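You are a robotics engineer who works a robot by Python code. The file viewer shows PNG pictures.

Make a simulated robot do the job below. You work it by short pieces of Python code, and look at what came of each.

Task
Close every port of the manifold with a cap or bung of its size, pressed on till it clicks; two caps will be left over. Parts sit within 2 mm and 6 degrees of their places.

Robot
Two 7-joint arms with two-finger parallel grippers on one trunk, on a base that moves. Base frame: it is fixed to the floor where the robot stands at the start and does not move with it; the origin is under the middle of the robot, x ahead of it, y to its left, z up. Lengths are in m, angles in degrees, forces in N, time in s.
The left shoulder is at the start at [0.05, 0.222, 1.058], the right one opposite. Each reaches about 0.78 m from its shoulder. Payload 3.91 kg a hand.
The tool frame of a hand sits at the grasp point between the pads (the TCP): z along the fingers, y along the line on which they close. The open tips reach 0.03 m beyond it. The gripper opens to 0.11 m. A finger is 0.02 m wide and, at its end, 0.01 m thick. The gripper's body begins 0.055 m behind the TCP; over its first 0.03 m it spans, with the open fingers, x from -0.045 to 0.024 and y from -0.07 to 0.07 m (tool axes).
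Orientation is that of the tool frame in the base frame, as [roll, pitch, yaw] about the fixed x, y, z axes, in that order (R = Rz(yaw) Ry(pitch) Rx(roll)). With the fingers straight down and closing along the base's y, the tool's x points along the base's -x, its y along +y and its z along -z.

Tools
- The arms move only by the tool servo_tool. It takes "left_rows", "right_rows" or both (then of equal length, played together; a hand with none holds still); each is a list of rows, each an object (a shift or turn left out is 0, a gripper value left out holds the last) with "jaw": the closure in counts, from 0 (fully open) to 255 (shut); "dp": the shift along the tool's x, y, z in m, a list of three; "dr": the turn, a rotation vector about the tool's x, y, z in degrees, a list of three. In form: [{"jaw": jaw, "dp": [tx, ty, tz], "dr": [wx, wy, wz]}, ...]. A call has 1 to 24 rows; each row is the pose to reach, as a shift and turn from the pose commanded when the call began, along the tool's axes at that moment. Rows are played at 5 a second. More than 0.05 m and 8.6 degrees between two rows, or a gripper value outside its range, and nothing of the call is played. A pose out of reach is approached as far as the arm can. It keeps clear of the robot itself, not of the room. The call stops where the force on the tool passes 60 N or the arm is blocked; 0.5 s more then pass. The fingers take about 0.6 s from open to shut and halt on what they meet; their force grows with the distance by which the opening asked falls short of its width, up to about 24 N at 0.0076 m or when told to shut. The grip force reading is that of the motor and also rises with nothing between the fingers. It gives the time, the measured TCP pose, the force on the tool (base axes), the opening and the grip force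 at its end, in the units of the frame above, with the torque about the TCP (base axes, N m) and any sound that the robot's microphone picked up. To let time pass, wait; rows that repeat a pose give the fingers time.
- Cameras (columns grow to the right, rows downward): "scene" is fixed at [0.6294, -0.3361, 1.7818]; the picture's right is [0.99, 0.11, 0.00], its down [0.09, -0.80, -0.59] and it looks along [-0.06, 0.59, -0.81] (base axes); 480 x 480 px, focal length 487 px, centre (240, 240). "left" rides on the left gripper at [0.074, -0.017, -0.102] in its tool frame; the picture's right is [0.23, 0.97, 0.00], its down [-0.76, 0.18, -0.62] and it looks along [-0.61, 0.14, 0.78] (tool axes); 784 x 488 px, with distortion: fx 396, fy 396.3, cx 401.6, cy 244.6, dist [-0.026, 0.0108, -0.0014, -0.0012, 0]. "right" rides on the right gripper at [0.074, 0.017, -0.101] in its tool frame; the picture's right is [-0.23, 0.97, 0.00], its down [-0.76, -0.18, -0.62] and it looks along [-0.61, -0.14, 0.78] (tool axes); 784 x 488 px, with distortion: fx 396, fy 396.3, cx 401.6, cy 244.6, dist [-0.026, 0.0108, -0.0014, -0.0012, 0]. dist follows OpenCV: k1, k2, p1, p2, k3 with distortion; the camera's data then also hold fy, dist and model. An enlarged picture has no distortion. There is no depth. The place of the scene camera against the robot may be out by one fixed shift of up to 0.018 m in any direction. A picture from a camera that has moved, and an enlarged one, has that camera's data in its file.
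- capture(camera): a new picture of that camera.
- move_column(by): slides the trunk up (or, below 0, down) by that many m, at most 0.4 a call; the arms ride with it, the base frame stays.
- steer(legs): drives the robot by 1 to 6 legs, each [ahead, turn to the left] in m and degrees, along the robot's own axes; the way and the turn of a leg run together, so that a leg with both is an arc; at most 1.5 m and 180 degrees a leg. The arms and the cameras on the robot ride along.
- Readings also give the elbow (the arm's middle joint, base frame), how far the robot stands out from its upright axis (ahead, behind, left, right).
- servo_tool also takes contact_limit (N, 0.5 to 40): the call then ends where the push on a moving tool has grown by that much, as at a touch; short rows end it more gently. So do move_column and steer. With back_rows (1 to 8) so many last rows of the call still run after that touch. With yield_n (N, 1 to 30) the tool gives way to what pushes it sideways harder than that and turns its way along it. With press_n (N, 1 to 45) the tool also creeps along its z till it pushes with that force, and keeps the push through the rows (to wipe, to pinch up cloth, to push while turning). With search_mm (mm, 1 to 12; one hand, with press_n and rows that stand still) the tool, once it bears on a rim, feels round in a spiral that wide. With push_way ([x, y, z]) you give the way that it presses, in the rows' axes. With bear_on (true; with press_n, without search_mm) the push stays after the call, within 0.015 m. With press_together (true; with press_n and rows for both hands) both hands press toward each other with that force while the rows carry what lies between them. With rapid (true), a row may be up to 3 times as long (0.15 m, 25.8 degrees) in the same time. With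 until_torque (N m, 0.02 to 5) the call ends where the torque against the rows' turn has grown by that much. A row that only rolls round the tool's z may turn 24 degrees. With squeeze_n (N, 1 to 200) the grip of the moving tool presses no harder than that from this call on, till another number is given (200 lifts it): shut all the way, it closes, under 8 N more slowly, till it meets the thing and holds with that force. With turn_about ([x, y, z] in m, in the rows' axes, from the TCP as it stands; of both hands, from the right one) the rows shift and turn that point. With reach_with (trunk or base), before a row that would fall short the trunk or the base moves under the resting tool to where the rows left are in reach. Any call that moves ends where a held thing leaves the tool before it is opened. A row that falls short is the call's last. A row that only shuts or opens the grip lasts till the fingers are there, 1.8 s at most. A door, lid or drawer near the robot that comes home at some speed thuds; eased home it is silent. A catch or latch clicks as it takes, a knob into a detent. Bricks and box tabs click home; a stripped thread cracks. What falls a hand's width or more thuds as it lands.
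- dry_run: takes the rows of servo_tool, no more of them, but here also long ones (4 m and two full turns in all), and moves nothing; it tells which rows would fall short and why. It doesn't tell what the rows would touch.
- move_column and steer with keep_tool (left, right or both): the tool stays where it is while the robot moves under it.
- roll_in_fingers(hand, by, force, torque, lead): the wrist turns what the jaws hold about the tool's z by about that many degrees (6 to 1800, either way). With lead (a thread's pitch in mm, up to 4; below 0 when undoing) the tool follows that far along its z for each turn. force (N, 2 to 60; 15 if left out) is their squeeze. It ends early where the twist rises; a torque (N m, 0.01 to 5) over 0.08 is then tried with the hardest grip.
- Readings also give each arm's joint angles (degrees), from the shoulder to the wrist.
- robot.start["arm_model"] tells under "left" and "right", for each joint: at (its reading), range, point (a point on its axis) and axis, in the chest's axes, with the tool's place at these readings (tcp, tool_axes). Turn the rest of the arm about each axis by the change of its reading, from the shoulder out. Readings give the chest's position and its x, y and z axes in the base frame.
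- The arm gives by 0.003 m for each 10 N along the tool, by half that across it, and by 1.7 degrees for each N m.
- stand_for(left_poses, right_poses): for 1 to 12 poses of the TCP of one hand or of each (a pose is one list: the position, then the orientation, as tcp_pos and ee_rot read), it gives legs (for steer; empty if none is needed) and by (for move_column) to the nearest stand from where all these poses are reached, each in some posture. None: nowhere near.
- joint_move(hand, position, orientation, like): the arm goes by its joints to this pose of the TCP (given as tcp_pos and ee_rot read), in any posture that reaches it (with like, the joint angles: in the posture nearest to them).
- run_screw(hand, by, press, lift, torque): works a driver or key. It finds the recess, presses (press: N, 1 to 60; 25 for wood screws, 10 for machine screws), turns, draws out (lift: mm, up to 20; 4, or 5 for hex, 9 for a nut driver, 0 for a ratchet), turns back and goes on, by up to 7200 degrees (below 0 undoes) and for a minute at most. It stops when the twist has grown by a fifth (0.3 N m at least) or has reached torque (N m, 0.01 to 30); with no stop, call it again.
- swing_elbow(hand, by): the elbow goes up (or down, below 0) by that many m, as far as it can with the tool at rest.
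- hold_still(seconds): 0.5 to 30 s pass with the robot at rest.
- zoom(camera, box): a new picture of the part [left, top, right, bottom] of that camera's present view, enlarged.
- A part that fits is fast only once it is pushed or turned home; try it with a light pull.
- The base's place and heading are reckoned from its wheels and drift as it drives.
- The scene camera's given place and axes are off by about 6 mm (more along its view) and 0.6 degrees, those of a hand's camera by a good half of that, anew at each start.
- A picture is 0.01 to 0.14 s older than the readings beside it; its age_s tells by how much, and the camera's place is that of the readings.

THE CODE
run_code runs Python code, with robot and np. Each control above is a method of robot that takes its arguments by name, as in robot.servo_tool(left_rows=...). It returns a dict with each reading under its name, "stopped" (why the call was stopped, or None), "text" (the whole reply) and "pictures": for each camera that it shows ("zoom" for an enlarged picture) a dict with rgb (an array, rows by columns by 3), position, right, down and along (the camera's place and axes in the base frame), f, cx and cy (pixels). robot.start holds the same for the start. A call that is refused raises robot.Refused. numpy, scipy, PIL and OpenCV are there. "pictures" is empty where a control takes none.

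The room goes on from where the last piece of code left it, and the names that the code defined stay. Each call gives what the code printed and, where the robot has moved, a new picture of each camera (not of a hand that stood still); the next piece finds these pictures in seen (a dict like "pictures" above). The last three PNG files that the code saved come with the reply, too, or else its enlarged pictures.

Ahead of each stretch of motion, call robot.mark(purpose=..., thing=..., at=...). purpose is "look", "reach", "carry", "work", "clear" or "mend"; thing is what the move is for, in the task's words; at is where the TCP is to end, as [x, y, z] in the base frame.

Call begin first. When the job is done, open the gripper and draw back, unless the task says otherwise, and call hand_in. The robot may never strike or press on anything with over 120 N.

Request:
begin()

```text
The code runs in /workdir/runs/start0.
clock: 0.0
left_tcp_pos: [0.268, 0.3622, 1.1602]
left_ee_rot: [180.0, 0.1, -179.9]
left_wrist_force: [-0.2, -0.7, 0.1]
left_torque: [0.01, -0.03, 0.03]
left_gripper_width: 0.1097
left_finger_force: 0.2
left_joint angles: [15.6, 126.7, 18.3, 104.3, 136.3, -109.8, 23.9]
left_elbow: [0.0184, 0.4576, 1.2409]
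right_tcp_pos: [0.3346, 0.0622, 1.198]
right_ee_rot: [180.0, 0.1, 180.0]
right_wrist_force: [-0.2, -0.6, 0.1]
right_torque: [0.02, -0.07, 0.02]
right_gripper_width: 0.11
right_finger_force: 0.1
right_joint angles: [130.8, -3.2, -76.4, 62.7, 124.7, -115.2, 79.0]
right_elbow: [0.2711, -0.1854, 1.2551]
trunk travel left (down, up): [-0.3, 0.182]
robot x, y, heading: [0.0028, -0.0002, -0.2]
stands out: [0.381, 0.293, 0.53, 0.293]
chest position: [0.0003, 0.0, 1.0573]
chest axes: [[1.0, 0.0, 0.0], [0.0, 1.0, 0.0], [0.0, 0.0, 1.0]]
at 0 s; pictures: scene, right, left
```

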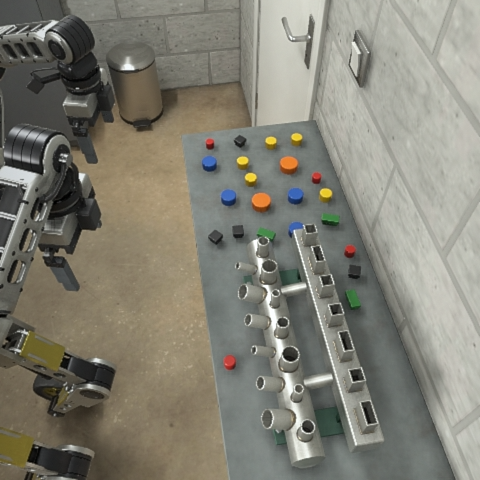

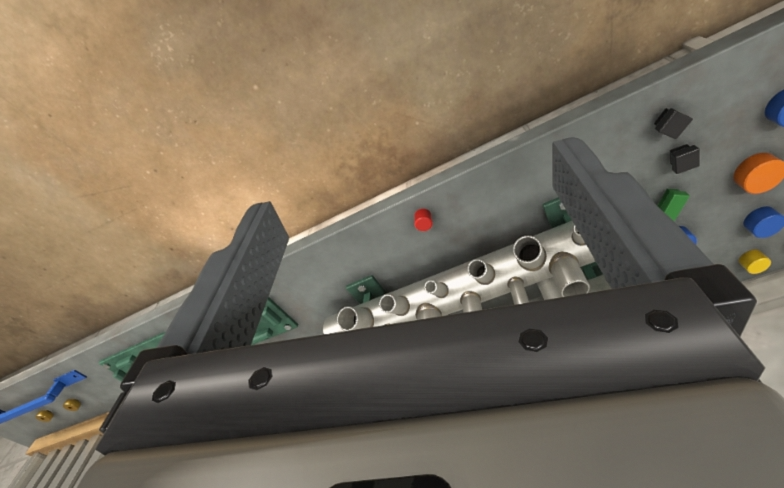

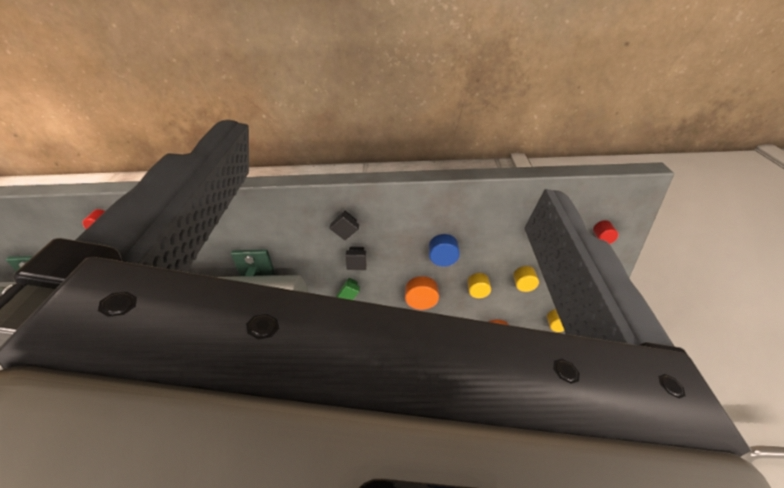

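```python
print(robot.start.keys())
for k,v in robot.start['pictures'].items():
    print(k, {a:b for a,b in v.items() if a!='rgb'})
print(robot.start['arm_model'])
from PIL import Image
def save(p,name):
    Image.fromarray(np.asarray(p['rgb']).astype(np.uint8)).save(name)
z=robot.zoom(camera='scene',box=[170,110,370,310])
print({a:b for a,b in z['pictures']['zoom'].items() if a!='rgb'}, z['pictures']['zoom']['rgb'].shape)
save(z['pictures']['zoom'],'z1.png')
z=robot.zoom(camera='scene',box=[210,210,380,380])
save(z['pictures']['zoom'],'z2.png')
z=robot.zoom(camera='scene',box=[220,310,390,480])
save(z['pictures']['zoom'],'z3.png')
```

```text
dict_keys(['stopped', 'text', 'clock', 'left_tcp_pos', 'left_ee_rot', 'left_wrist_force', 'left_torque', 'left_gripper_width', 'left_finger_force', 'left_joint angles', 'left_elbow', 'right_tcp_pos', 'right_ee_rot', 'right_wrist_force', 'right_torque', 'right_gripper_width', 'right_finger_force', 'right_joint angles', 'right_elbow', 'trunk travel left (down, up)', 'robot x, y, heading', 'stands out', 'chest position', 'chest axes', 'pictures', 'arm_model'])
scene {'position': array([ 0.6294, -0.3361,  1.7818]), 'right': array([0.9941, 0.1081, 0.    ]), 'down': array([ 0.087 , -0.8009, -0.5924]), 'along': array([-0.064 ,  0.589 , -0.8056]), 'f': 486.7, 'cx': 240.0, 'cy': 240.0, 'age_s': 0.045}
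right {'position': array([0.2629, 0.0793, 1.3001]), 'right': array([ 2.292e-01,  9.734e-01, -5.000e-04]), 'down': array([ 0.7612, -0.1789,  0.6234]), 'along': array([ 0.6067, -0.1433, -0.782 ]), 'f': 396.0, 'cx': 401.6, 'cy': 244.6, 'fy': 396.3, 'dist': array([-0.026 ,  0.0108, -0.0014, -0.0012,  0.    ]), 'model': 'radial', 'age_s': 0.026}
left {'position': array([0.1927, 0.3445, 1.2622]), 'right': array([-2.278e-01,  9.737e-01,  3.000e-04]), 'down': array([0.7605, 0.1777, 0.6245]), 'along': array([ 0.6081,  0.1424, -0.781 ]), 'f': 396.0, 'cx': 401.6, 'cy': 244.6, 'fy': 396.3, 'dist': array([-0.026 ,  0.0108, -0.0014, -0.0012,  0.    ]), 'model': 'radial', 'age_s': 0.043}
{'left': {'at': [15.59, 126.71, 18.26, 104.34, 136.32, -109.78, 23.87], 'range': [[-66.0, 170.0], [-23.0, 147.0], [-147.0, 147.0], [2.0, 144.0], [-164.0, 164.0], [-115.0, 115.0], [-172.0, 172.0]], 'point': [[0.05, 0.1578, 0.0], [0.05, 0.2222, 0.0], [0.0357, 0.2938, 0.0514], [0.0191, 0.4571, 0.1813], [0.0995, 0.4367, 0.2261], [0.2681, 0.3622, 0.2926], [0.2681, 0.3623, 0.2376]], 'axis': [[0.0, -1.0, 0.0], [0.9632, 0.0, 0.2688], [0.1607, -0.8017, -0.5757], [0.5064, 0.5676, -0.6491], [-0.8606, 0.38, -0.3391], [-0.4037, -0.9149, -0.0008], [-0.001, -0.0004, 1.0]], 'slides': [False, False, False, False, False, False, False], 'tcp': [0.2682, 0.3623, 0.1026], 'tool_axes': [[-1.0, -0.001, -0.001], [-0.001, 1.0, 0.0004], [0.001, 0.0004, -1.0]]}, 'right': {'at': [130.82, -3.25, -76.39, 62.74, 124.69, -115.16, 79.03], 'range': [[-66.0, 170.0], [-23.0, 147.0], [-147.0, 147.0], [2.0, 144.0], [-164.0, 164.0], [-115.0, 115.0], [-172.0, 172.0]], 'point': [[0.05, -0.1578, 0.0], [0.05, -0.2222, 0.0], [0.1175, -0.2172, 0.0583], [0.2709, -0.186, 0.1971], [0.302, -0.112, 0.2466], [0.3358, 0.062, 0.3299], [0.3358, 0.062, 0.2749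]], 'axis': [[0.0, -1.0, 0.0], [0.6537, 0.0, -0.7567], [0.7555, 0.0566, 0.6527], [-0.6253, -0.2349, 0.7442], [0.1723, 0.8885, 0.4253], [0.9817, -0.1904, 0.0], [0.0, 0.0001, -1.0]], 'slides': [False, False, False, False, False, False, False], 'tcp': [0.3358, 0.062, 0.1399], 'tool_axes': [[-1.0, 0.0001, 0.0], [0.0001, 1.0, 0.0001], [0.0, 0.0001, -1.0]]}}
{'position': array([ 0.6294, -0.3361,  1.7818]), 'right': array([0.9941, 0.1081, 0.    ]), 'down': array([ 0.087 , -0.8009, -0.5924]), 'along': array([-0.064 ,  0.589 , -0.8056]), 'f': 1168.1, 'cx': 168.0, 'cy': 312.0, 'age_s': 0.045} (480, 480, 3)
at 0 s; pictures: z1.png, z2.png, z3.png
```

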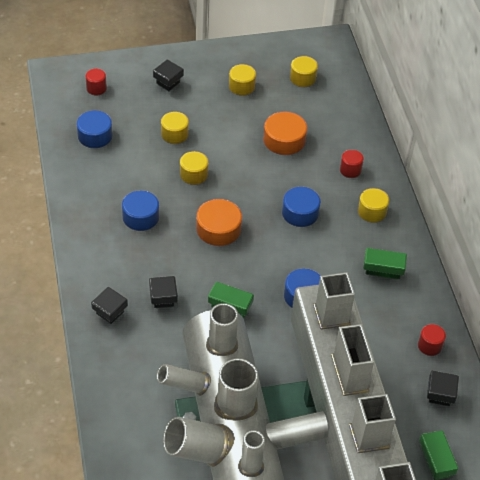

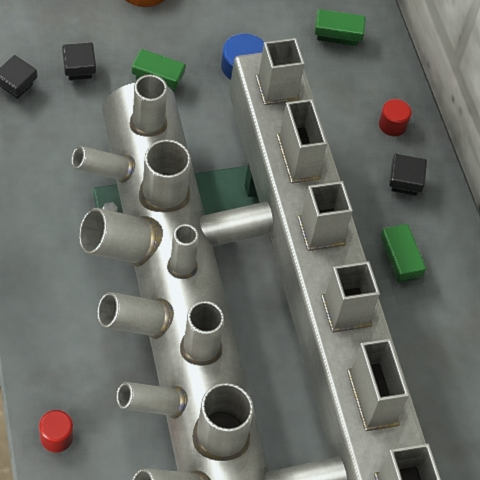

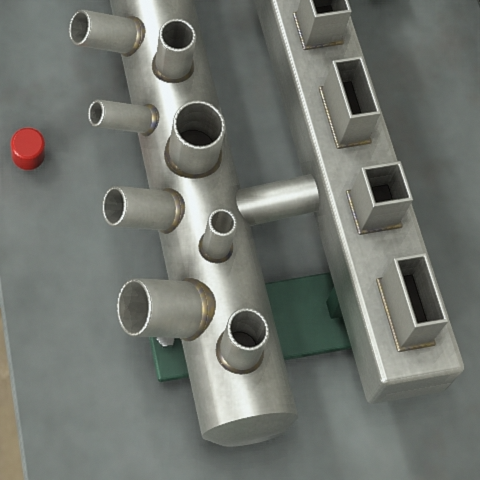

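```python
import pickle, cv2
Z={}
def zoom(cam,box,name):
    z=robot.zoom(camera=cam,box=box)['pictures']['zoom']
    Z[name]=z
    save(z,name+'.png')
    return z
zoom('scene',[225,225,305,305],'s_a')
zoom('scene',[230,295,310,375],'s_b')
zoom('scene',[245,365,325,445],'s_c')
```

```text
at 0 s; pictures: s_a.png, s_b.png, s_c.png
```

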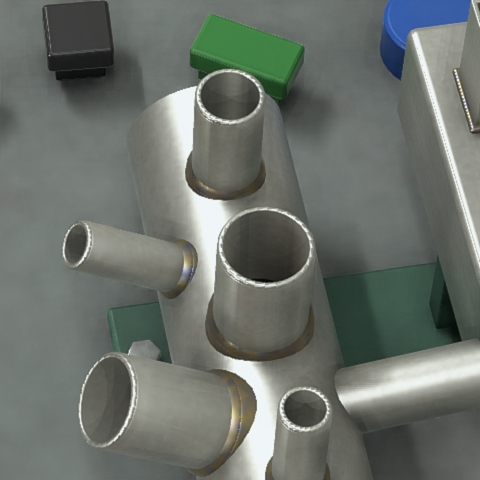

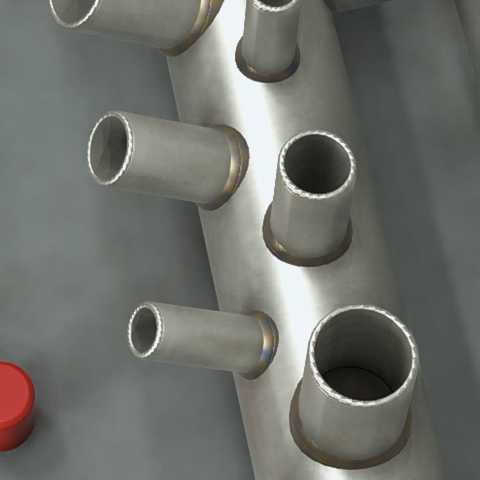

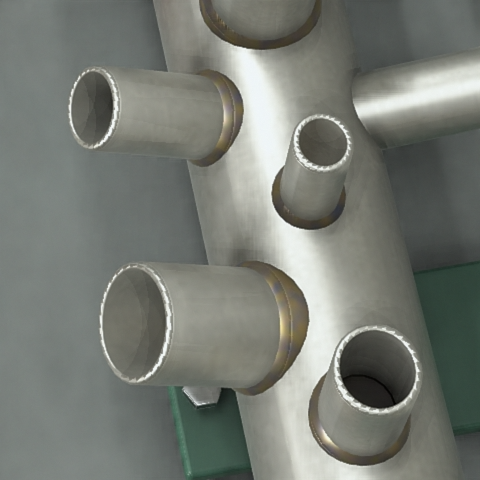

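```python
z=zoom('right',[310,180,610,350],'r_a'); print(z['rgb'].shape,{a:b for a,b in z.items() if a!='rgb'})
zoom('right',[600,80,784,290],'r_b')
zoom('left',[310,190,630,340],'l_a')
```

```text
(488, 784, 3) {'position': array([0.2629, 0.0793, 1.3001]), 'right': array([ 2.292e-01,  9.734e-01, -5.000e-04]), 'down': array([ 0.7612, -0.1789,  0.6234]), 'along': array([ 0.6067, -0.1433, -0.782 ]), 'f': 1026.3, 'cx': 237.9, 'cy': 190.0, 'age_s': 0.026}
at 0 s; pictures: r_a.png, r_b.png, l_a.png
```

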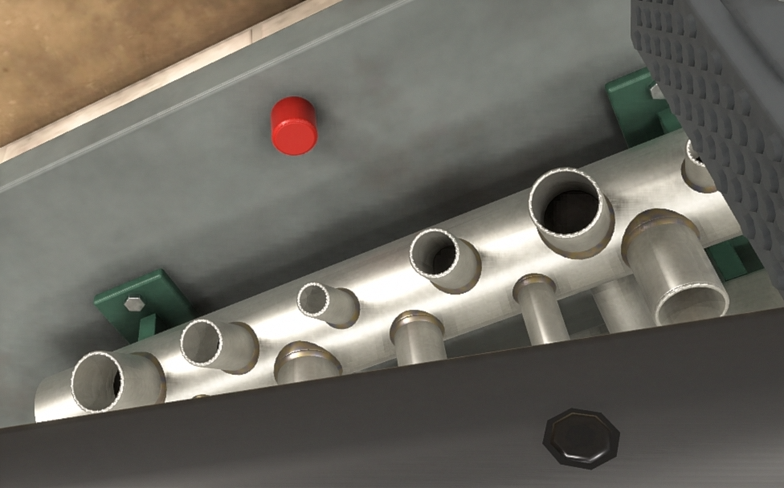

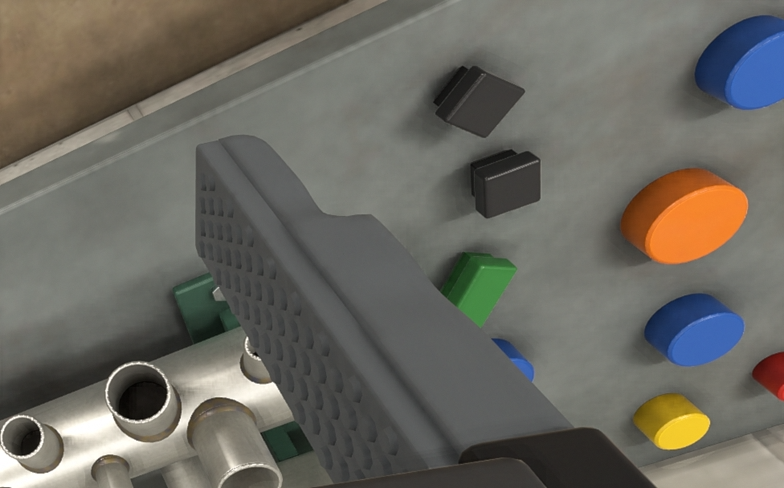

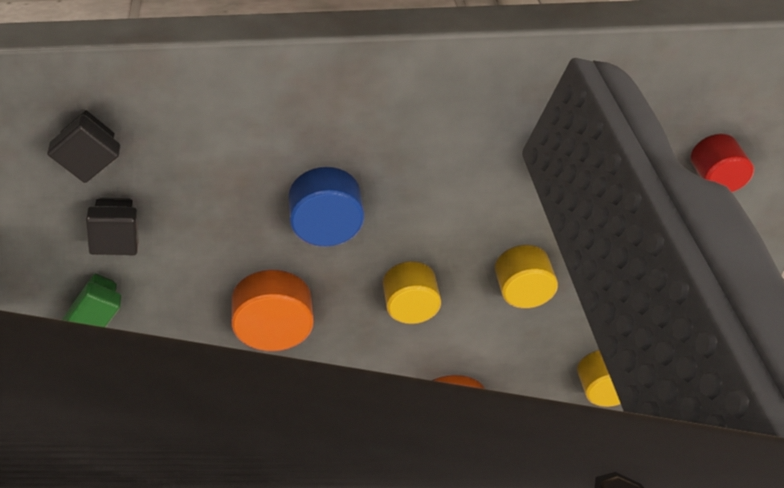

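```python
from scipy.spatial.transform import Rotation as Rot
from scipy.optimize import least_squares
np.set_printoptions(precision=4,suppress=True,linewidth=160)
def camR(p):
    M=np.array([p['right'],p['down'],p['along']]).T
    U,_,Vt=np.linalg.svd(M); return U@Vt
def ray(p,u,v):
    if 'dist' in p:
        K=np.array([[p['f'],0,p['cx']],[0,p['fy'],p['cy']],[0,0,1]])
        x,y=cv2.undistortPoints(np.array([[[u,v]]],float),K,np.array(p['dist']))[0,0]
    else:
        x,y=(u-p['cx'])/p['f'],(v-p['cy'])/p['f']
    d=camR(p)@np.array([x,y,1.]); return np.array(p['position']),d/np.linalg.norm(d)
def proj(p,X):
    X=np.atleast_2d(X); c=(X-p['position'])@camR(p)
    x=c[:,0]/c[:,2]; y=c[:,1]/c[:,2]
    if 'dist' in p:
        k1,k2,p1,p2,k3=p['dist']; r2=x*x+y*y; s=1+k1*r2+k2*r2*r2
        x,y=x*s+2*p1*x*y+p2*(r2+2*x*x), y*s+p1*(r2+2*y*y)+2*p2*x*y
    return np.c_[x*p['f']+p['cx'],y*p.get('fy',p['f'])+p['cy']]
def tri(*obs):
    A=np.zeros((3,3));b=np.zeros(3);rs=[]
    for p,u,v in obs:
        o,d=ray(p,u,v);M=np.eye(3)-np.outer(d,d);A+=M;b+=M@o;rs.append((o,M))
    X=np.linalg.solve(A,b)
    return X,[round(float(np.linalg.norm(M@(X-o))),4) for o,M in rs]
def onz(p,u,v,z):
    o,d=ray(p,u,v); return o+d*(z-o[2])/d[2]
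zoom('scene',[170,110,370,310],'z1');zoom('scene',[210,210,380,380],'z2');zoom('scene',[220,310,390,480],'z3')
print('black1',tri((Z['l_a'],84,148),(Z['r_b'],487,102)),tri((Z['l_a'],84,148),(Z['r_b'],487,102),(Z['z1'],109,301)))
print('black2',tri((Z['l_a'],112,236),(Z['r_b'],512,190)),tri((Z['l_a'],112,236),(Z['r_b'],512,190),(Z['z1'],163,287)))
print('orange',tri((Z['l_a'],273,322),(Z['r_b'],695,222)),tri((Z['l_a'],273,322),(Z['r_b'],695,222),(Z['z1'],219,216)))
print('red',tri((Z['r_a'],294,136),(Z['z3'],27,142)))
print('s6',tri((Z['r_a'],97,381),(Z['s_c'],136,323)))
print('s5',tri((Z['r_a'],201,343),(Z['s_c'],93,108)))
print('s4',tri((Z['r_a'],313,299),(Z['s_b'],145,330)))
print('s3',tri((Z['r_a'],434,252),(Z['s_b'],110,148)))
print('s2',tri((Z['r_a'],565,202),(Z['s_a'],108,401)))
print('t2',tri((Z['r_a'],692,305),(Z['s_a'],265,246)))
import os
for n in ['z1','z2','z3']: os.remove(n+'.png')
```

```text
black1 (array([0.4951, 0.3425, 0.8655]), [0.0052, 0.0052]) (array([0.4968, 0.343 , 0.8632]), [0.0053, 0.0053, 0.0006])
black2 (array([0.5507, 0.3657, 0.8645]), [0.0041, 0.0041]) (array([0.5491, 0.3648, 0.8658]), [0.0036, 0.0047, 0.0012])
orange (array([0.5995, 0.4711, 0.859 ]), [0.0025, 0.0025]) (array([0.5966, 0.4687, 0.8611]), [0.002, 0.0035, 0.0022])
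red (array([0.5684, 0.0365, 0.87  ]), [0.0003, 0.0003])
s6 (array([ 0.6497, -0.0885,  0.9405]), [0.0004, 0.0004])
s5 (array([ 0.6328, -0.028 ,  0.9414]), [0.0009, 0.0009])
s4 (array([0.616 , 0.0329, 0.9405]), [0.0009, 0.0009])
s3 (array([0.5992, 0.0939, 0.9398]), [0.001, 0.001])
s2 (array([0.5827, 0.1548, 0.9391]), [0.0015, 0.0015])
t2 (array([0.6299, 0.2019, 0.9695]), [0.0015, 0.0015])
at 0 s; pictures: 011_zoom.png, 012_zoom.png, 013_zoom.png
```

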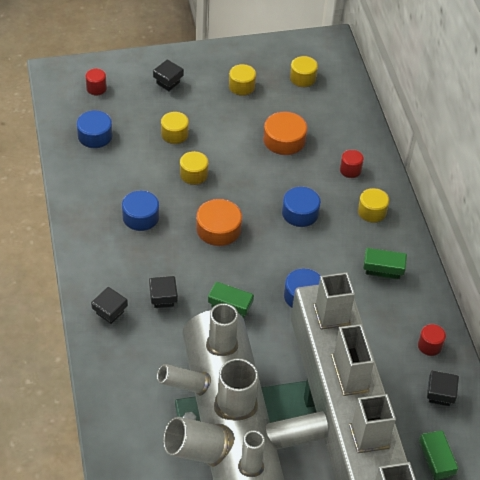

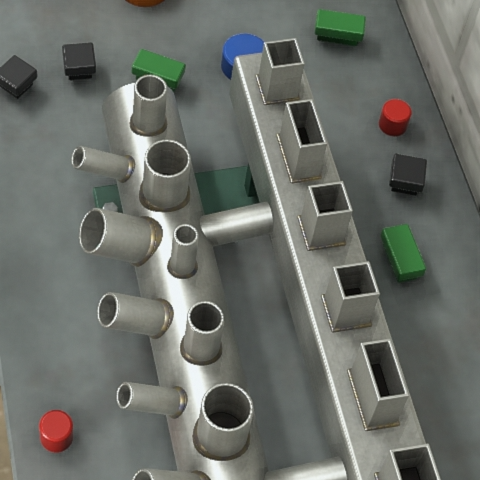

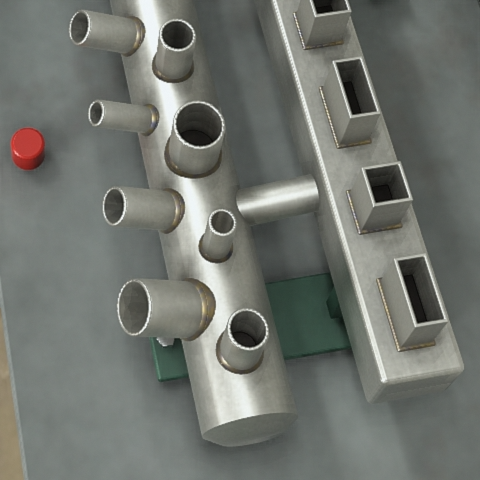

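```python
def zoomq(cam,box):
    return robot.zoom(camera=cam,box=[float(b) for b in box])['pictures']['zoom']
cap_px={'R1':(209,144),'R2':(316,177),'R3':(350,251),'R4':(229,362),
 'Y1':(271,143),'Y2':(296,138),'Y3':(242,162),'Y4':(250,179),'Y5':(326,194),
 'B1':(209,163),'B2':(229,198),'B3':(295,195),'B4':(296,229),'O1':(288,165),'O2':(261,202),
 'K1':(240,141),'K2':(215,237),'K3':(238,231),'K4':(354,271),'G1':(330,218),'G2':(266,233),'G3':(353,298)}
CZ={}
for k,(u,v) in cap_px.items():
    CZ[k]=zoomq('scene',[u-40,v-40,u+40,v+40])
def tile(ims,n):
    ims=list(ims)
    while len(ims)%n: ims.append(np.zeros_like(ims[0]))
    return np.vstack([np.hstack(ims[i:i+n]) for i in range(0,len(ims),n)])
ims=[]
for k in cap_px:
    im=np.ascontiguousarray(CZ[k]['rgb'][160:320,160:320]).astype(np.uint8).copy()
    im=cv2.resize(im,(240,240),interpolation=cv2.INTER_CUBIC)
    cv2.putText(im,k,(4,18),0,0.6,(255,255,255),2); ims.append(im)
Image.fromarray(tile(ims[:15],5)).save('caps.png')
Image.fromarray(tile(ims[15:],4)).save('bungs.png')
a=zoom('scene',[280,215,360,295],'s_d');b=zoom('scene',[300,285,380,365],'s_e');c=zoom('scene',[315,360,395,440],'s_f')
for n in ['s_d','s_e','s_f']: os.remove(n+'.png')
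Image.fromarray(np.hstack([a['rgb'],b['rgb'],c['rgb']]).astype(np.uint8)).save('rects.png')
```

```text
at 0 s; pictures: caps.png, bungs.png, rects.png
```

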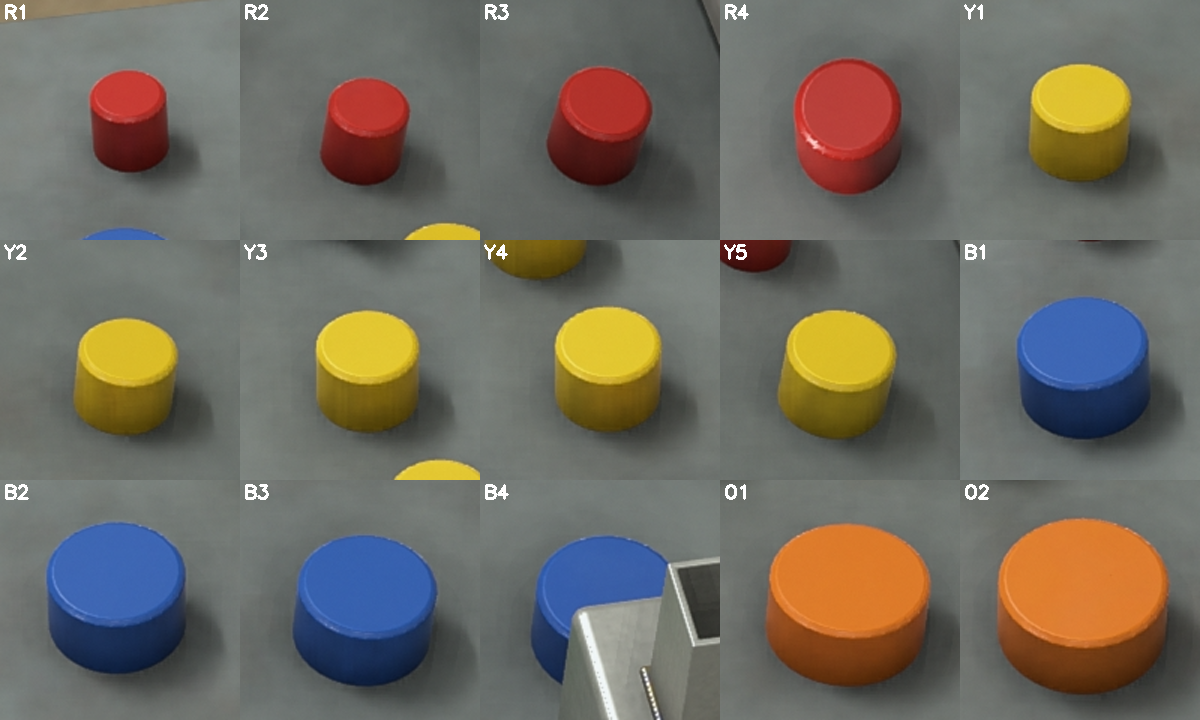

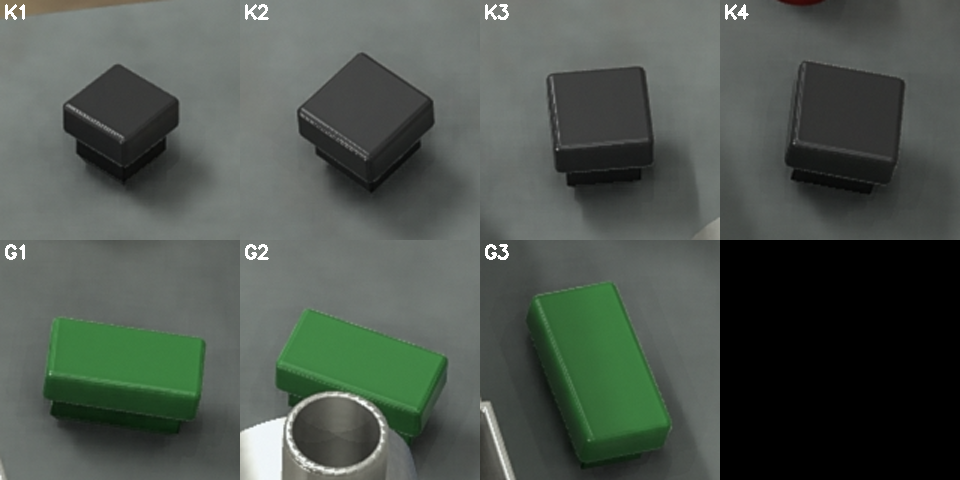

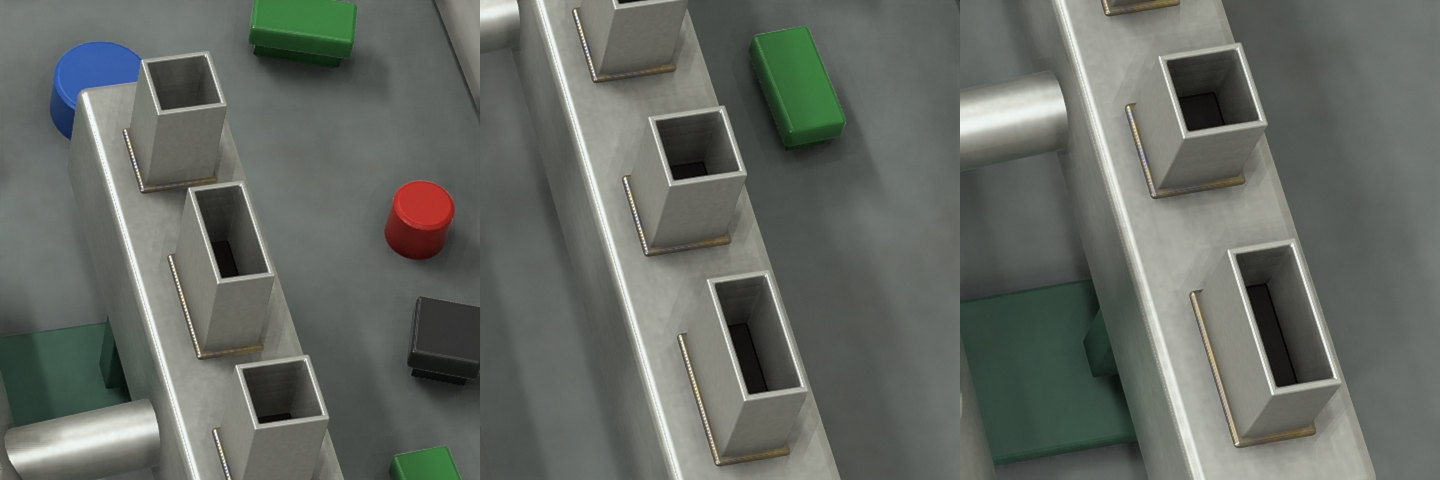

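```python
def colmask(rgb,c):
    hsv=cv2.cvtColor(np.ascontiguousarray(rgb).astype(np.uint8),cv2.COLOR_RGB2HSV).astype(int)
    H,S,V=hsv[...,0],hsv[...,1],hsv[...,2]
    if c=='R': m=((H<7)|(H>170))&(S>120)&(V>30)
    if c=='Y': m=(H>17)&(H<35)&(S>140)&(V>50)
    if c=='B': m=(H>100)&(H<125)&(S>100)&(V>25)
    if c=='O': m=(H>6)&(H<18)&(S>150)&(V>50)
    if c=='G': m=(H>45)&(H<75)&(S>100)&(V>20)
    if c=='K': m=(V<76)
    return m.astype(np.uint8)
def blob(rgb,c,uv):
    m=colmask(rgb,c); m=cv2.morphologyEx(m,cv2.MORPH_CLOSE,np.ones((3,3),np.uint8))
    n,lab,st,cen=cv2.connectedComponentsWithStats(m)
    ok=[i for i in range(1,n) if st[i,4]>150]
    i=min(ok,key=lambda i:np.linalg.norm(cen[i]-uv))
    cs,_=cv2.findContours((lab==i).astype(np.uint8),cv2.RETR_EXTERNAL,cv2.CHAIN_APPROX_NONE)
    return max(cs,key=len)[:,0,:].astype(float)+0.5
TH=np.linspace(0,2*np.pi,72,endpoint=False); DIRS=np.c_[np.cos(TH),np.sin(TH)]
def cylpts(x,y,z0,r,h,ch=0.0012):
    t=np.linspace(0,2*np.pi,120,endpoint=False);c,s=np.cos(t),np.sin(t)
    return np.vstack([np.c_[x+rr*c,y+rr*s,np.full_like(t,zz)] for rr,zz in [(r,z0),(r,z0+h-ch),(r-ch*.3,z0+h-ch*.3),(r-ch,z0+h)]])
Z0=0.845
capS={}
for k,(u,v) in cap_px.items():
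    if k[0] in 'KG' or k=='B4': continue
    p=CZ[k]; C=blob(p['rgb'],k[0],(240,240)); hs=(C@DIRS.T).max(0)+0.4
    X=onz(p,*C.mean(0),Z0+0.01)
    f=lambda q:(proj(p,cylpts(q[0],q[1],Z0,q[2],q[3]))@DIRS.T).max(0)-hs
    s=least_squares(f,[X[0],X[1],0.015,0.02],x_scale=0.001,loss='soft_l1')
    capS[k]=s.x; print(k,s.x[:2],'D %.1f H %.1f'%(s.x[2]*2000,s.x[3]*1000),'rms %.2f'%np.sqrt(np.mean(s.fun**2)))
```

```text
R1 [0.438  0.6592] D 23.1 H 21.0 rms 0.21
R2 [0.7325 0.5615] D 23.3 H 20.8 rms 0.21
R3 [0.8129 0.3345] D -21.8 H 20.6 rms 0.54
R4 [0.5685 0.0373] D 23.3 H 21.5 rms 0.57
Y1 [0.6052 0.6806] D 30.0 H 21.1 rms 0.22
Y2 [0.675  0.7022] D 30.0 H 21.1 rms 0.21
Y3 [0.5359 0.5952] D 30.0 H 20.9 rms 0.22
Y4 [0.563  0.5367] D 30.1 H 20.9 rms 0.25
Y5 [0.7563 0.5036] D 30.0 H 21.1 rms 0.27
B1 [0.4474 0.5833] D 38.5 H 21.3 rms 0.26
B2 [0.5129 0.4698] D 38.5 H 21.4 rms 0.31
B3 [0.6805 0.4934] D 38.6 H 21.2 rms 0.27
O1 [0.6584 0.6001] D 46.8 H 20.9 rms 0.23
O2 [0.5962 0.4624] D 46.7 H 21.1 rms 0.28
at 0 s; pictures: none, as the robot has not moved
```

```python
from scipy.ndimage import map_coordinates, gaussian_filter, gaussian_filter1d
hd=np.radians(15.4); N=np.array([np.cos(hd),np.sin(hd),0]); A=np.array([-np.sin(hd),np.cos(hd),0]); UP=np.array([0,0,1.])
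port_px={'T1':(263.3,241.2),'T2':(269.2,266),'T3':(275.7,293),'T4':(282.8,322.3),'T5':(290.6,354.2),'T6':(298.7,388.7),'T7':(307.8,426.5),
 'S1':(238,265.7),'S2':(243,291.8),'S3':(248.3,319.7),'S4':(254.2,350),'S5':(260.5,383),'S6':(267.7,418.8)}
PZ={k:zoomq('scene',[u-40,v-40,u+40,v+40]) for k,(u,v) in port_px.items()}
def gray(p): 
    if 'g' not in p: p['g']=gaussian_filter(np.asarray(p['rgb']).astype(float).mean(2),0.7)
    return p['g']
def circ(c,ax,r,n=72):
    ax=ax/np.linalg.norm(ax); e1=np.cross(ax,[0.2,1,0.1]);e1/=np.linalg.norm(e1);e2=np.cross(ax,e1)
    t=np.linspace(0,2*np.pi,n,endpoint=False)
    return c+r*(np.outer(np.cos(t),e1)+np.outer(np.sin(t),e2))
def edges(p,P,w,sign,Nn=None,img=None):
    # P closed polygon in px; search along outward normal; sign=+1: brighter outward
    if Nn is None:
        T=np.roll(P,-1,0)-np.roll(P,1,0); Nn=np.c_[T[:,1],-T[:,0]]; Nn/=np.linalg.norm(Nn,axis=1)[:,None]
        if np.mean(np.sum(Nn*(P-P.mean(0)),1))<0: Nn=-Nn
    s=np.arange(-w,w+.01,0.25)
    Q=P[:,None,:]+s[None,:,None]*Nn[:,None,:]
    I=map_coordinates(gray(p) if img is None else img,[Q[...,1]-0.5,Q[...,0]-0.5],order=1,mode='nearest')
    G=gaussian_filter1d(I,2,axis=1,order=1)*4
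    G=np.abs(G) if sign==0 else G*sign
    j=G.argmax(1); st=G.max(1)
    return P+s[j][:,None]*Nn,Nn,st*((j>0)&(j<len(s)-1))
def saxis(th): th=np.radians(th); return -N*np.sin(th)+UP*np.cos(th)
r0={'T1':.0122,'T2':.0165,'T3':.0087,'T4':.0122,'T5':.0165,'T6':.0087,'T7':.0122,'S1':.0087,'S2':.0165,'S3':.0122,'S4':.0087,'S5':.0122,'S6':.0165}
portS={};ims=[]
for k,p in PZ.items():
    zz=0.9695 if k[0]=='T' else 0.940
    c=onz(p,240,240,zz); q=np.array([c[0],c[1],r0[k]-0.002,0. if k[0]=='T' else 55.])
    for w in [7,5,3,3]:
        mk=lambda q:proj(p,circ(np.array([q[0],q[1],zz]),saxis(q[3]),q[2]))
        E,Nn,st=edges(p,mk(q),w,+1); W=np.clip(st/10,0,1)
        s=least_squares(lambda q:W*np.sum((mk(q)-E)*Nn,1),q,x_scale=[.001,.001,.001,1],loss='soft_l1',f_scale=0.5); q=s.x
    c=np.array([q[0],q[1],zz]); portS[k]=(c,q[2],q[3])
    print(k,c,'n %.4f a %.4f'%(c@N,c@A),'ID %.1f tilt %.1f rms %.2f'%(q[2]*2000,q[3],np.sqrt(np.mean(s.fun**2))))
    im=cv2.resize(np.asarray(p['rgb']).astype(np.uint8)[160:320,160:320],(320,320),interpolation=cv2.INTER_CUBIC)
    for rr in (q[2],q[2]+0.002):
        for u,v in proj(p,circ(c,saxis(q[3]),rr,24)): cv2.circle(im,(int((u-160)*2),int((v-160)*2)),1,(255,0,0),-1)
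    cv2.putText(im,k,(4,18),0,0.6,(255,255,0),2); ims.append(im)
Image.fromarray(tile(ims,5)).save('ports.png')
```

```text
T1 [0.6131 0.2604 0.9695] n 0.6602 a 0.0882 ID 20.5 tilt -0.2 rms 0.20
T2 [0.6299 0.2    0.9695] n 0.6603 a 0.0255 ID 28.9 tilt -0.3 rms 0.34
T3 [0.6468 0.1395 0.9695] n 0.6606 a -0.0373 ID 13.7 tilt -1.0 rms 0.21
T4 [0.6637 0.0791 0.9695] n 0.6608 a -0.1000 ID 20.5 tilt -0.8 rms 0.34
T5 [0.6805 0.0186 0.9695] n 0.6610 a -0.1628 ID 29.0 tilt -0.9 rms 0.42
T6 [ 0.6974 -0.042   0.9695] n 0.6612 a -0.2257 ID 13.8 tilt -0.8 rms 0.51
T7 [ 0.7144 -0.1024  0.9695] n 0.6615 a -0.2884 ID 20.6 tilt -1.7 rms 0.35
S1 [0.5649 0.2132 0.94  ] n 0.6013 a 0.0556 ID 13.9 tilt 56.4 rms 0.50
S2 [0.5818 0.1529 0.94  ] n 0.6015 a -0.0071 ID 29.2 tilt 55.7 rms 0.51
S3 [0.5985 0.0924 0.94  ] n 0.6016 a -0.0698 ID 20.8 tilt 56.4 rms 0.54
S4 [0.6154 0.0321 0.94  ] n 0.6018 a -0.1324 ID 13.9 tilt 56.8 rms 0.53
S5 [ 0.6322 -0.0283  0.94  ] n 0.6019 a -0.1952 ID 20.9 tilt 56.8 rms 0.59
S6 [ 0.649  -0.0887  0.94  ] n 0.6022 a -0.2578 ID 29.4 tilt 56.2 rms 0.65
at 0 s; pictures: ports.png
```

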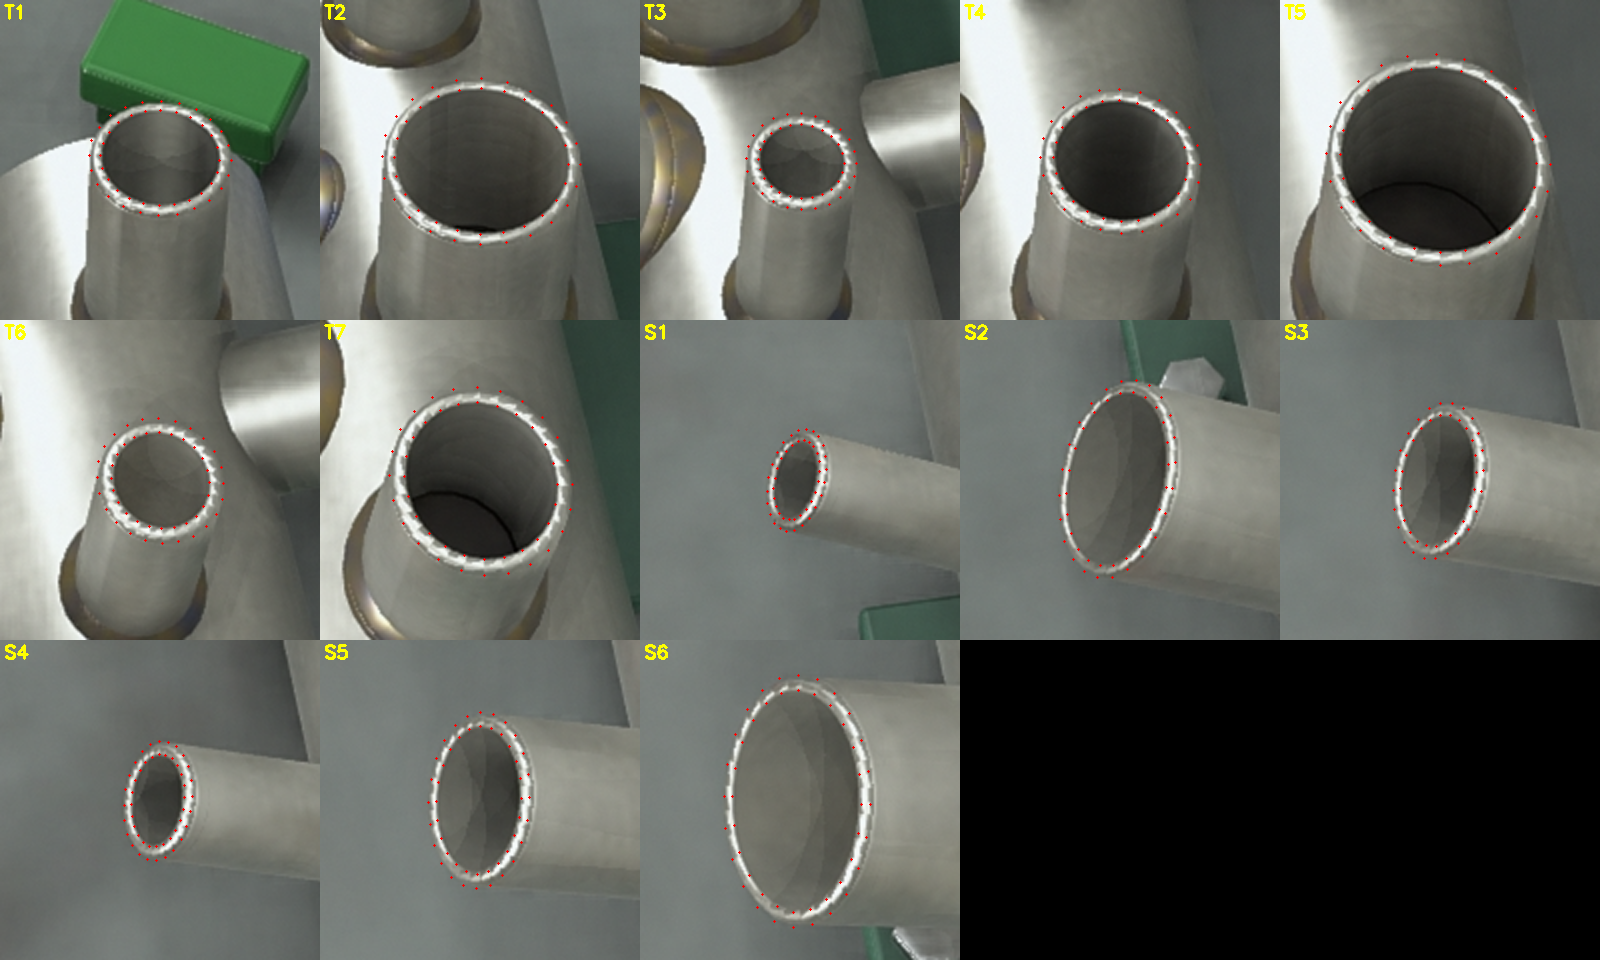

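```python
rc={'Q1':('s_d',[(142,58),(209,52),(226,107),(158,114)]),'Q2':('s_d',[(188,186),(243,181),(274,276),(217,282)]),'Q3':('s_d',[(235,364),(308,355),(328,418),(253,428)]),
'Q4':('s_e',[(169,115),(245,106),(266,175),(189,184)]),'Q5':('s_e',[(227,277),(289,269),(327,392),(263,399)]),
'Q6':('s_f',[(199,54),(282,43),(306,126),(222,137)]),'Q7':('s_f',[(268,248),(335,238),(380,384),(311,394)])}
for k,(n,pts) in rc.items():
    P=np.array([onz(Z[n],u,v,0.9695) for u,v in pts]); c=P.mean(0)
    print(k,c,'n %.4f a %.4f'%(c@N,c@A),np.linalg.norm(P-np.roll(P,-1,0),axis=1)*1000)
def rbox(x,y,yaw,lx,ly,z0,z1,f=0.0015):
    pts=[];c,s=np.cos(yaw),np.sin(yaw)
    dd=[np.array(d)/np.linalg.norm(d) for d in [(1,0,0),(0,1,0),(0,0,1),(1,1,0),(1,0,1),(0,1,1),(1,1,1)]]
    for sx in(-1,1):
        for sy in (-1,1):
            for sz,zz in ((-1,z0+f),(1,z1-f)):
                for d in dd:
                    a=sx*(lx/2-f+f*d[0]);b=sy*(ly/2-f+f*d[1])
                    pts.append([x+a*c-b*s,y+a*s+b*c,zz+sz*f*d[2]])
    return np.array(pts)
# head top corners picked in the 1.5x crops
bp={'K1':[(63,103),(118,63),(180,99),(124,142)],'K2':[(57,114),(122,51),(195,100),(130,162)],'K3':[(66,73),(165,66),(171,140),(73,148)],'K4':[(80,60),(186,79),(178,158),(72,141)],
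'G1':[(52,76),(207,98),(202,158),(46,134)],'G2':[(66,68),(209,115),(181,171),(37,122)],'G3':[(52,54),(136,41),(191,185),(105,203)]}
bung0={}
for k,pts in bp.items():
    P=np.array([onz(CZ[k],160+u/1.5,160+v/1.5,0.866) for u,v in pts]); c=P.mean(0)
    e=(P[1]-P[0]+P[2]-P[3]); e2=(P[2]-P[1]+P[3]-P[0])
    if np.linalg.norm(e2)>1.3*np.linalg.norm(e): e=e2
    bung0[k]=(c,np.arctan2(e[1],e[0]))
    print(k,c,'n %.4f a %.4f'%(c@N,c@A),np.linalg.norm(P-np.roll(P,-1,0),axis=1)*1000,'yaw %.1f'%np.degrees(bung0[k][1]))
for k,q in capS.items(): print(k,'n %.4f a %.4f'%(q[:2]@N[:2],q[:2]@A[:2]))
print('B4',onz(CZ['B4'],160+127/1.5,160+108/1.5,0.866))
for nm,uv in {'edge far':(28,60),'edge near':(85,479),'back far':(349,25),'back near':(479,330)}.items():
    X=onz(Z['z1'],*uv,Z0); print(nm,X,X@N,X@A)
X=onz(Z['z3'],27,479,Z0); print(X,X@N,X@A)
zoom('scene',[0,200,240,480],'base')
```

```text
Q1 [0.7096 0.3031 0.9695] n 0.7646 a 0.1037 [24.0794 24.7128 24.1771 25.0623]
Q2 [0.7267 0.2413 0.9695] n 0.7647 a 0.0396 [19.1421 39.6994 19.449  39.9566]
Q3 [0.744  0.1793 0.9695] n 0.7649 a -0.0247 [24.5508 24.3496 24.9176 24.5693]
Q4 [0.7616 0.1173 0.9695] n 0.7654 a -0.0892 [24.5269 24.5485 24.4525 24.4591]
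Q5 [0.7787 0.0552 0.9695] n 0.7654 a -0.1536 [19.3473 40.2345 19.3437 39.7788]
Q6 [ 0.7962 -0.007   0.9695] n 0.7657 a -0.2182 [24.6972 24.8031 24.5539 24.7081]
Q7 [ 0.8134 -0.0692  0.9695] n 0.7658 a -0.2827 [19.2428 39.8805 19.2248 39.7244]
K1 [0.5196 0.6772 0.866 ] n 0.6808 a 0.5149 [24.7043 25.0261 25.7197 25.4884] yaw 53.8
K2 [0.4983 0.3403 0.866 ] n 0.5708 a 0.1958 [26.4024 25.3961 25.9379 24.9162] yaw 57.5
K3 [0.5482 0.3636 0.866 ] n 0.6251 a 0.2050 [26.3699 24.6871 25.8061 24.9981] yaw 11.7
K4 [0.8211 0.279  0.866 ] n 0.8657 a 0.0509 [26.3137 23.8536 25.94   24.512 ] yaw -5.5
G1 [0.7674 0.424  0.866 ] n 0.8525 a 0.2050 [41.7082 20.9763 41.6006 20.4193] yaw -4.8
G2 [0.6162 0.3609 0.866 ] n 0.6899 a 0.1843 [40.3065 19.9898 40.4122 19.6417] yaw -16.8
G3 [0.8147 0.206  0.866 ] n 0.8402 a -0.0178 [21.0679 40.0118 21.5056 41.1246] yaw -73.3
R1 n 0.5974 a 0.5192
R2 n 0.8553 a 0.3469
R3 n 0.8725 a 0.1066
R4 n 0.5580 a -0.1150
Y1 n 0.7642 a 0.4955
Y2 n 0.8373 a 0.4978
Y3 n 0.6747 a 0.4315
Y4 n 0.6853 a 0.3679
Y5 n 0.8628 a 0.2846
B1 n 0.5863 a 0.4435
B2 n 0.6192 a 0.3167
B3 n 0.7871 a 0.2950
O1 n 0.7942 a 0.4037
O2 n 0.6976 a 0.2875
B4 [0.687  0.3842 0.866 ]
edge far [0.3503 0.6988 0.845 ] 0.5232825110330962 0.5807168107375366
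edge near [0.5008 0.1551 0.845 ] 0.5239994884856524 0.016504738951737957
back far [0.7268 0.8029 0.845 ] 0.9139235286645365 0.5810234102346994
back near [0.8617 0.36   0.845 ] 0.9263271569431728 0.11824390746218327
[ 0.5931 -0.1719  0.845 ] 0.5261705656137865 -0.3232151246749996
at 0 s; pictures: base.png
```

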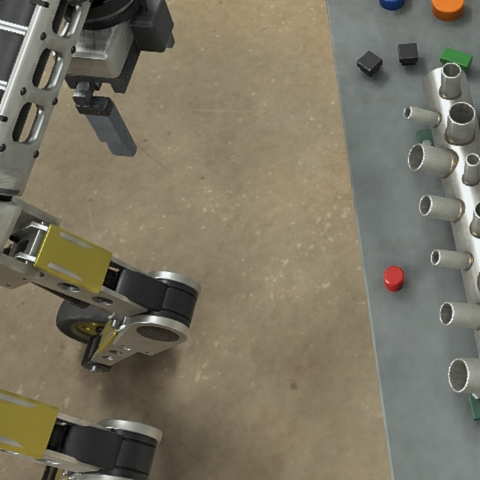

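```python
zoom('scene',[20,20,170,170],'gl');zoom('scene',[0,120,180,300],'gr');zoom('scene',[240,0,420,180],'wall')
```

```text
at 0 s; pictures: gl.png, gr.png, wall.png
```

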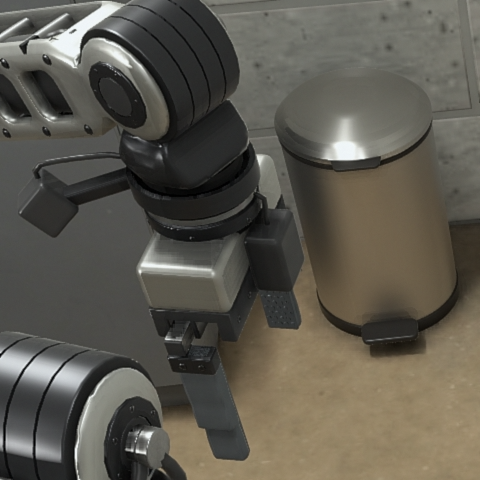

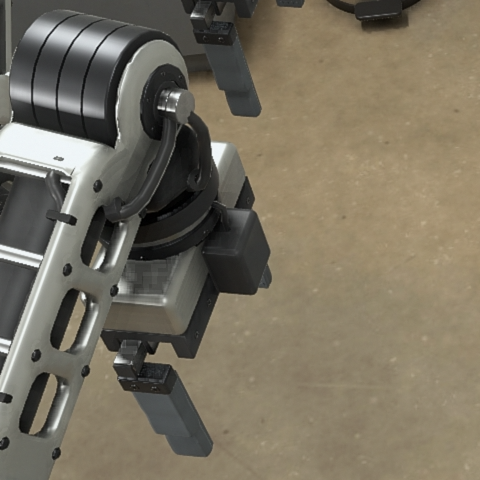

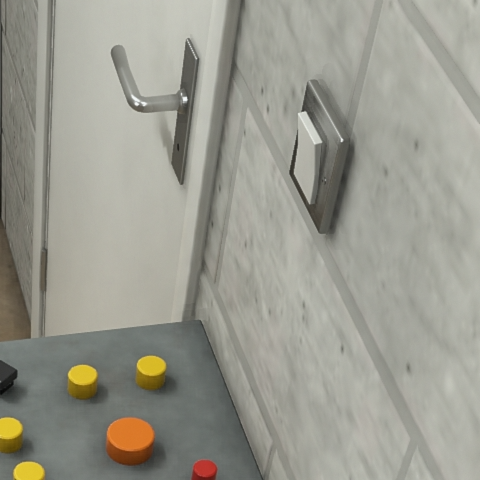

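```python
AM=robot.start['arm_model']
def rotm(ax,t):
    K=np.array([[0,-ax[2],ax[1]],[ax[2],0,-ax[0]],[-ax[1],ax[0],0]]); return np.eye(3)+np.sin(t)*K+(1-np.cos(t))*K@K
MD={}
for h in AM:
    m=AM[h]; ax=np.array(m['axis'],float); ax/=np.linalg.norm(ax,axis=1)[:,None]
    U,_,Vt=np.linalg.svd(np.array(m['tool_axes']).T)
    MD[h]=dict(at=np.radians(m['at']),rng=np.radians(m['range']),pt=np.array(m['point']),ax=ax,tcp=np.array(m['tcp']),R=U@Vt)
def fk(h,q):
    m=MD[h];R=np.eye(3);t=np.zeros(3);P=[];AX=[]
    for i in range(7):
        p=R@m['pt'][i]+t; a=R@m['ax'][i]; P.append(p);AX.append(a)
        Ri=rotm(a,q[i]-m['at'][i]); R=Ri@R; t=Ri@(t-p)+p
    return R@m['tcp']+t,R@m['R'],np.array(P),np.array(AX)
def ik(h,p,R,q0,it=60,center=0.0):
    m=MD[h];q=np.array(q0,float);lo,hi=m['rng'][:,0]+0.03,m['rng'][:,1]-0.03
    for _ in range(it):
        x,Rx,P,AX=fk(h,q); e=np.r_[p-x,0.3*Rot.from_matrix(R@Rx.T).as_rotvec()]
        if np.linalg.norm(e)<2e-4: break
        J=np.vstack([np.cross(AX,x-P).T,0.3*AX.T]); free=np.ones(7)
        for _2 in range(3):
            Jf=J*free; dq=Jf.T@np.linalg.solve(Jf@Jf.T+1e-4*np.eye(6),e)
            bad=((q<=lo+1e-6)&(dq<0))|((q>=hi-1e-6)&(dq>0))
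            if not bad.any(): break
            free[bad]=0
        q=np.clip(q+dq*min(1,0.3/np.abs(dq).max()),lo,hi)
    return q,np.linalg.norm(e)
x,Rx,P,AX=fk('left',MD['left']['at']); print(P, np.linalg.norm(P[3]-P[1]),np.linalg.norm(P[5]-P[3]))
for e in (2,10,20,30,40,140,144):
    q=MD['left']['at'].copy();q[3]=np.radians(e);P=fk('left',q)[2];print(e,np.linalg.norm(P[5]-P[1]))
sc=robot.start['pictures']['scene']
def onplane(p,u,v,nrm,d):
    o,r=ray(p,u,v); return o+r*(d-o@nrm)/(r@nrm)
for uv in [(312,82),(348,135),(325,232),(292,170)]:
    X=onplane(Z['wall'],*uv,N,0.925);print('switch',X,X@A)
# knees (symmetric about y=0)
for z in (0.3,0.4,0.5,0.6): print(z,onz(Z['base'],198,290,z),onz(Z['base'],160,435,z))
```

```text
[[0.05   0.1578 0.    ]
 [0.05   0.2222 0.    ]
 [0.0357 0.2938 0.0514]
 [0.0191 0.4571 0.1813]
 [0.0995 0.4367 0.2261]
 [0.2681 0.3622 0.2926]
 [0.2681 0.3623 0.2376]] 0.29833288454342405 0.28878140521854934
2 0.5863617143663853
10 0.5870064576969408
20 0.5837927677146114
30 0.5761372675722961
40 0.5640982691965173
140 0.23804073282488547
144 0.21918202203453224
switch [0.7741 0.673  1.2023] 0.4432581985623527
switch [0.7972 0.5889 1.2095] 0.3560460091317131
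switch [0.7973 0.5887 1.1217] 0.35581294180268086
switch [0.7731 0.6767 1.1191] 0.44712645097947556
0.3 [0.1751 0.2008 0.3   ] [ 0.1771 -0.0515  0.3   ]
0.4 [0.2058 0.1645 0.4   ] [ 0.2076 -0.0707  0.4   ]
0.5 [0.2364 0.1283 0.5   ] [ 0.2381 -0.0899  0.5   ]
0.6 [0.2671 0.0921 0.6   ] [ 0.2687 -0.1091  0.6   ]
at 0 s; pictures: none, as the robot has not moved
```

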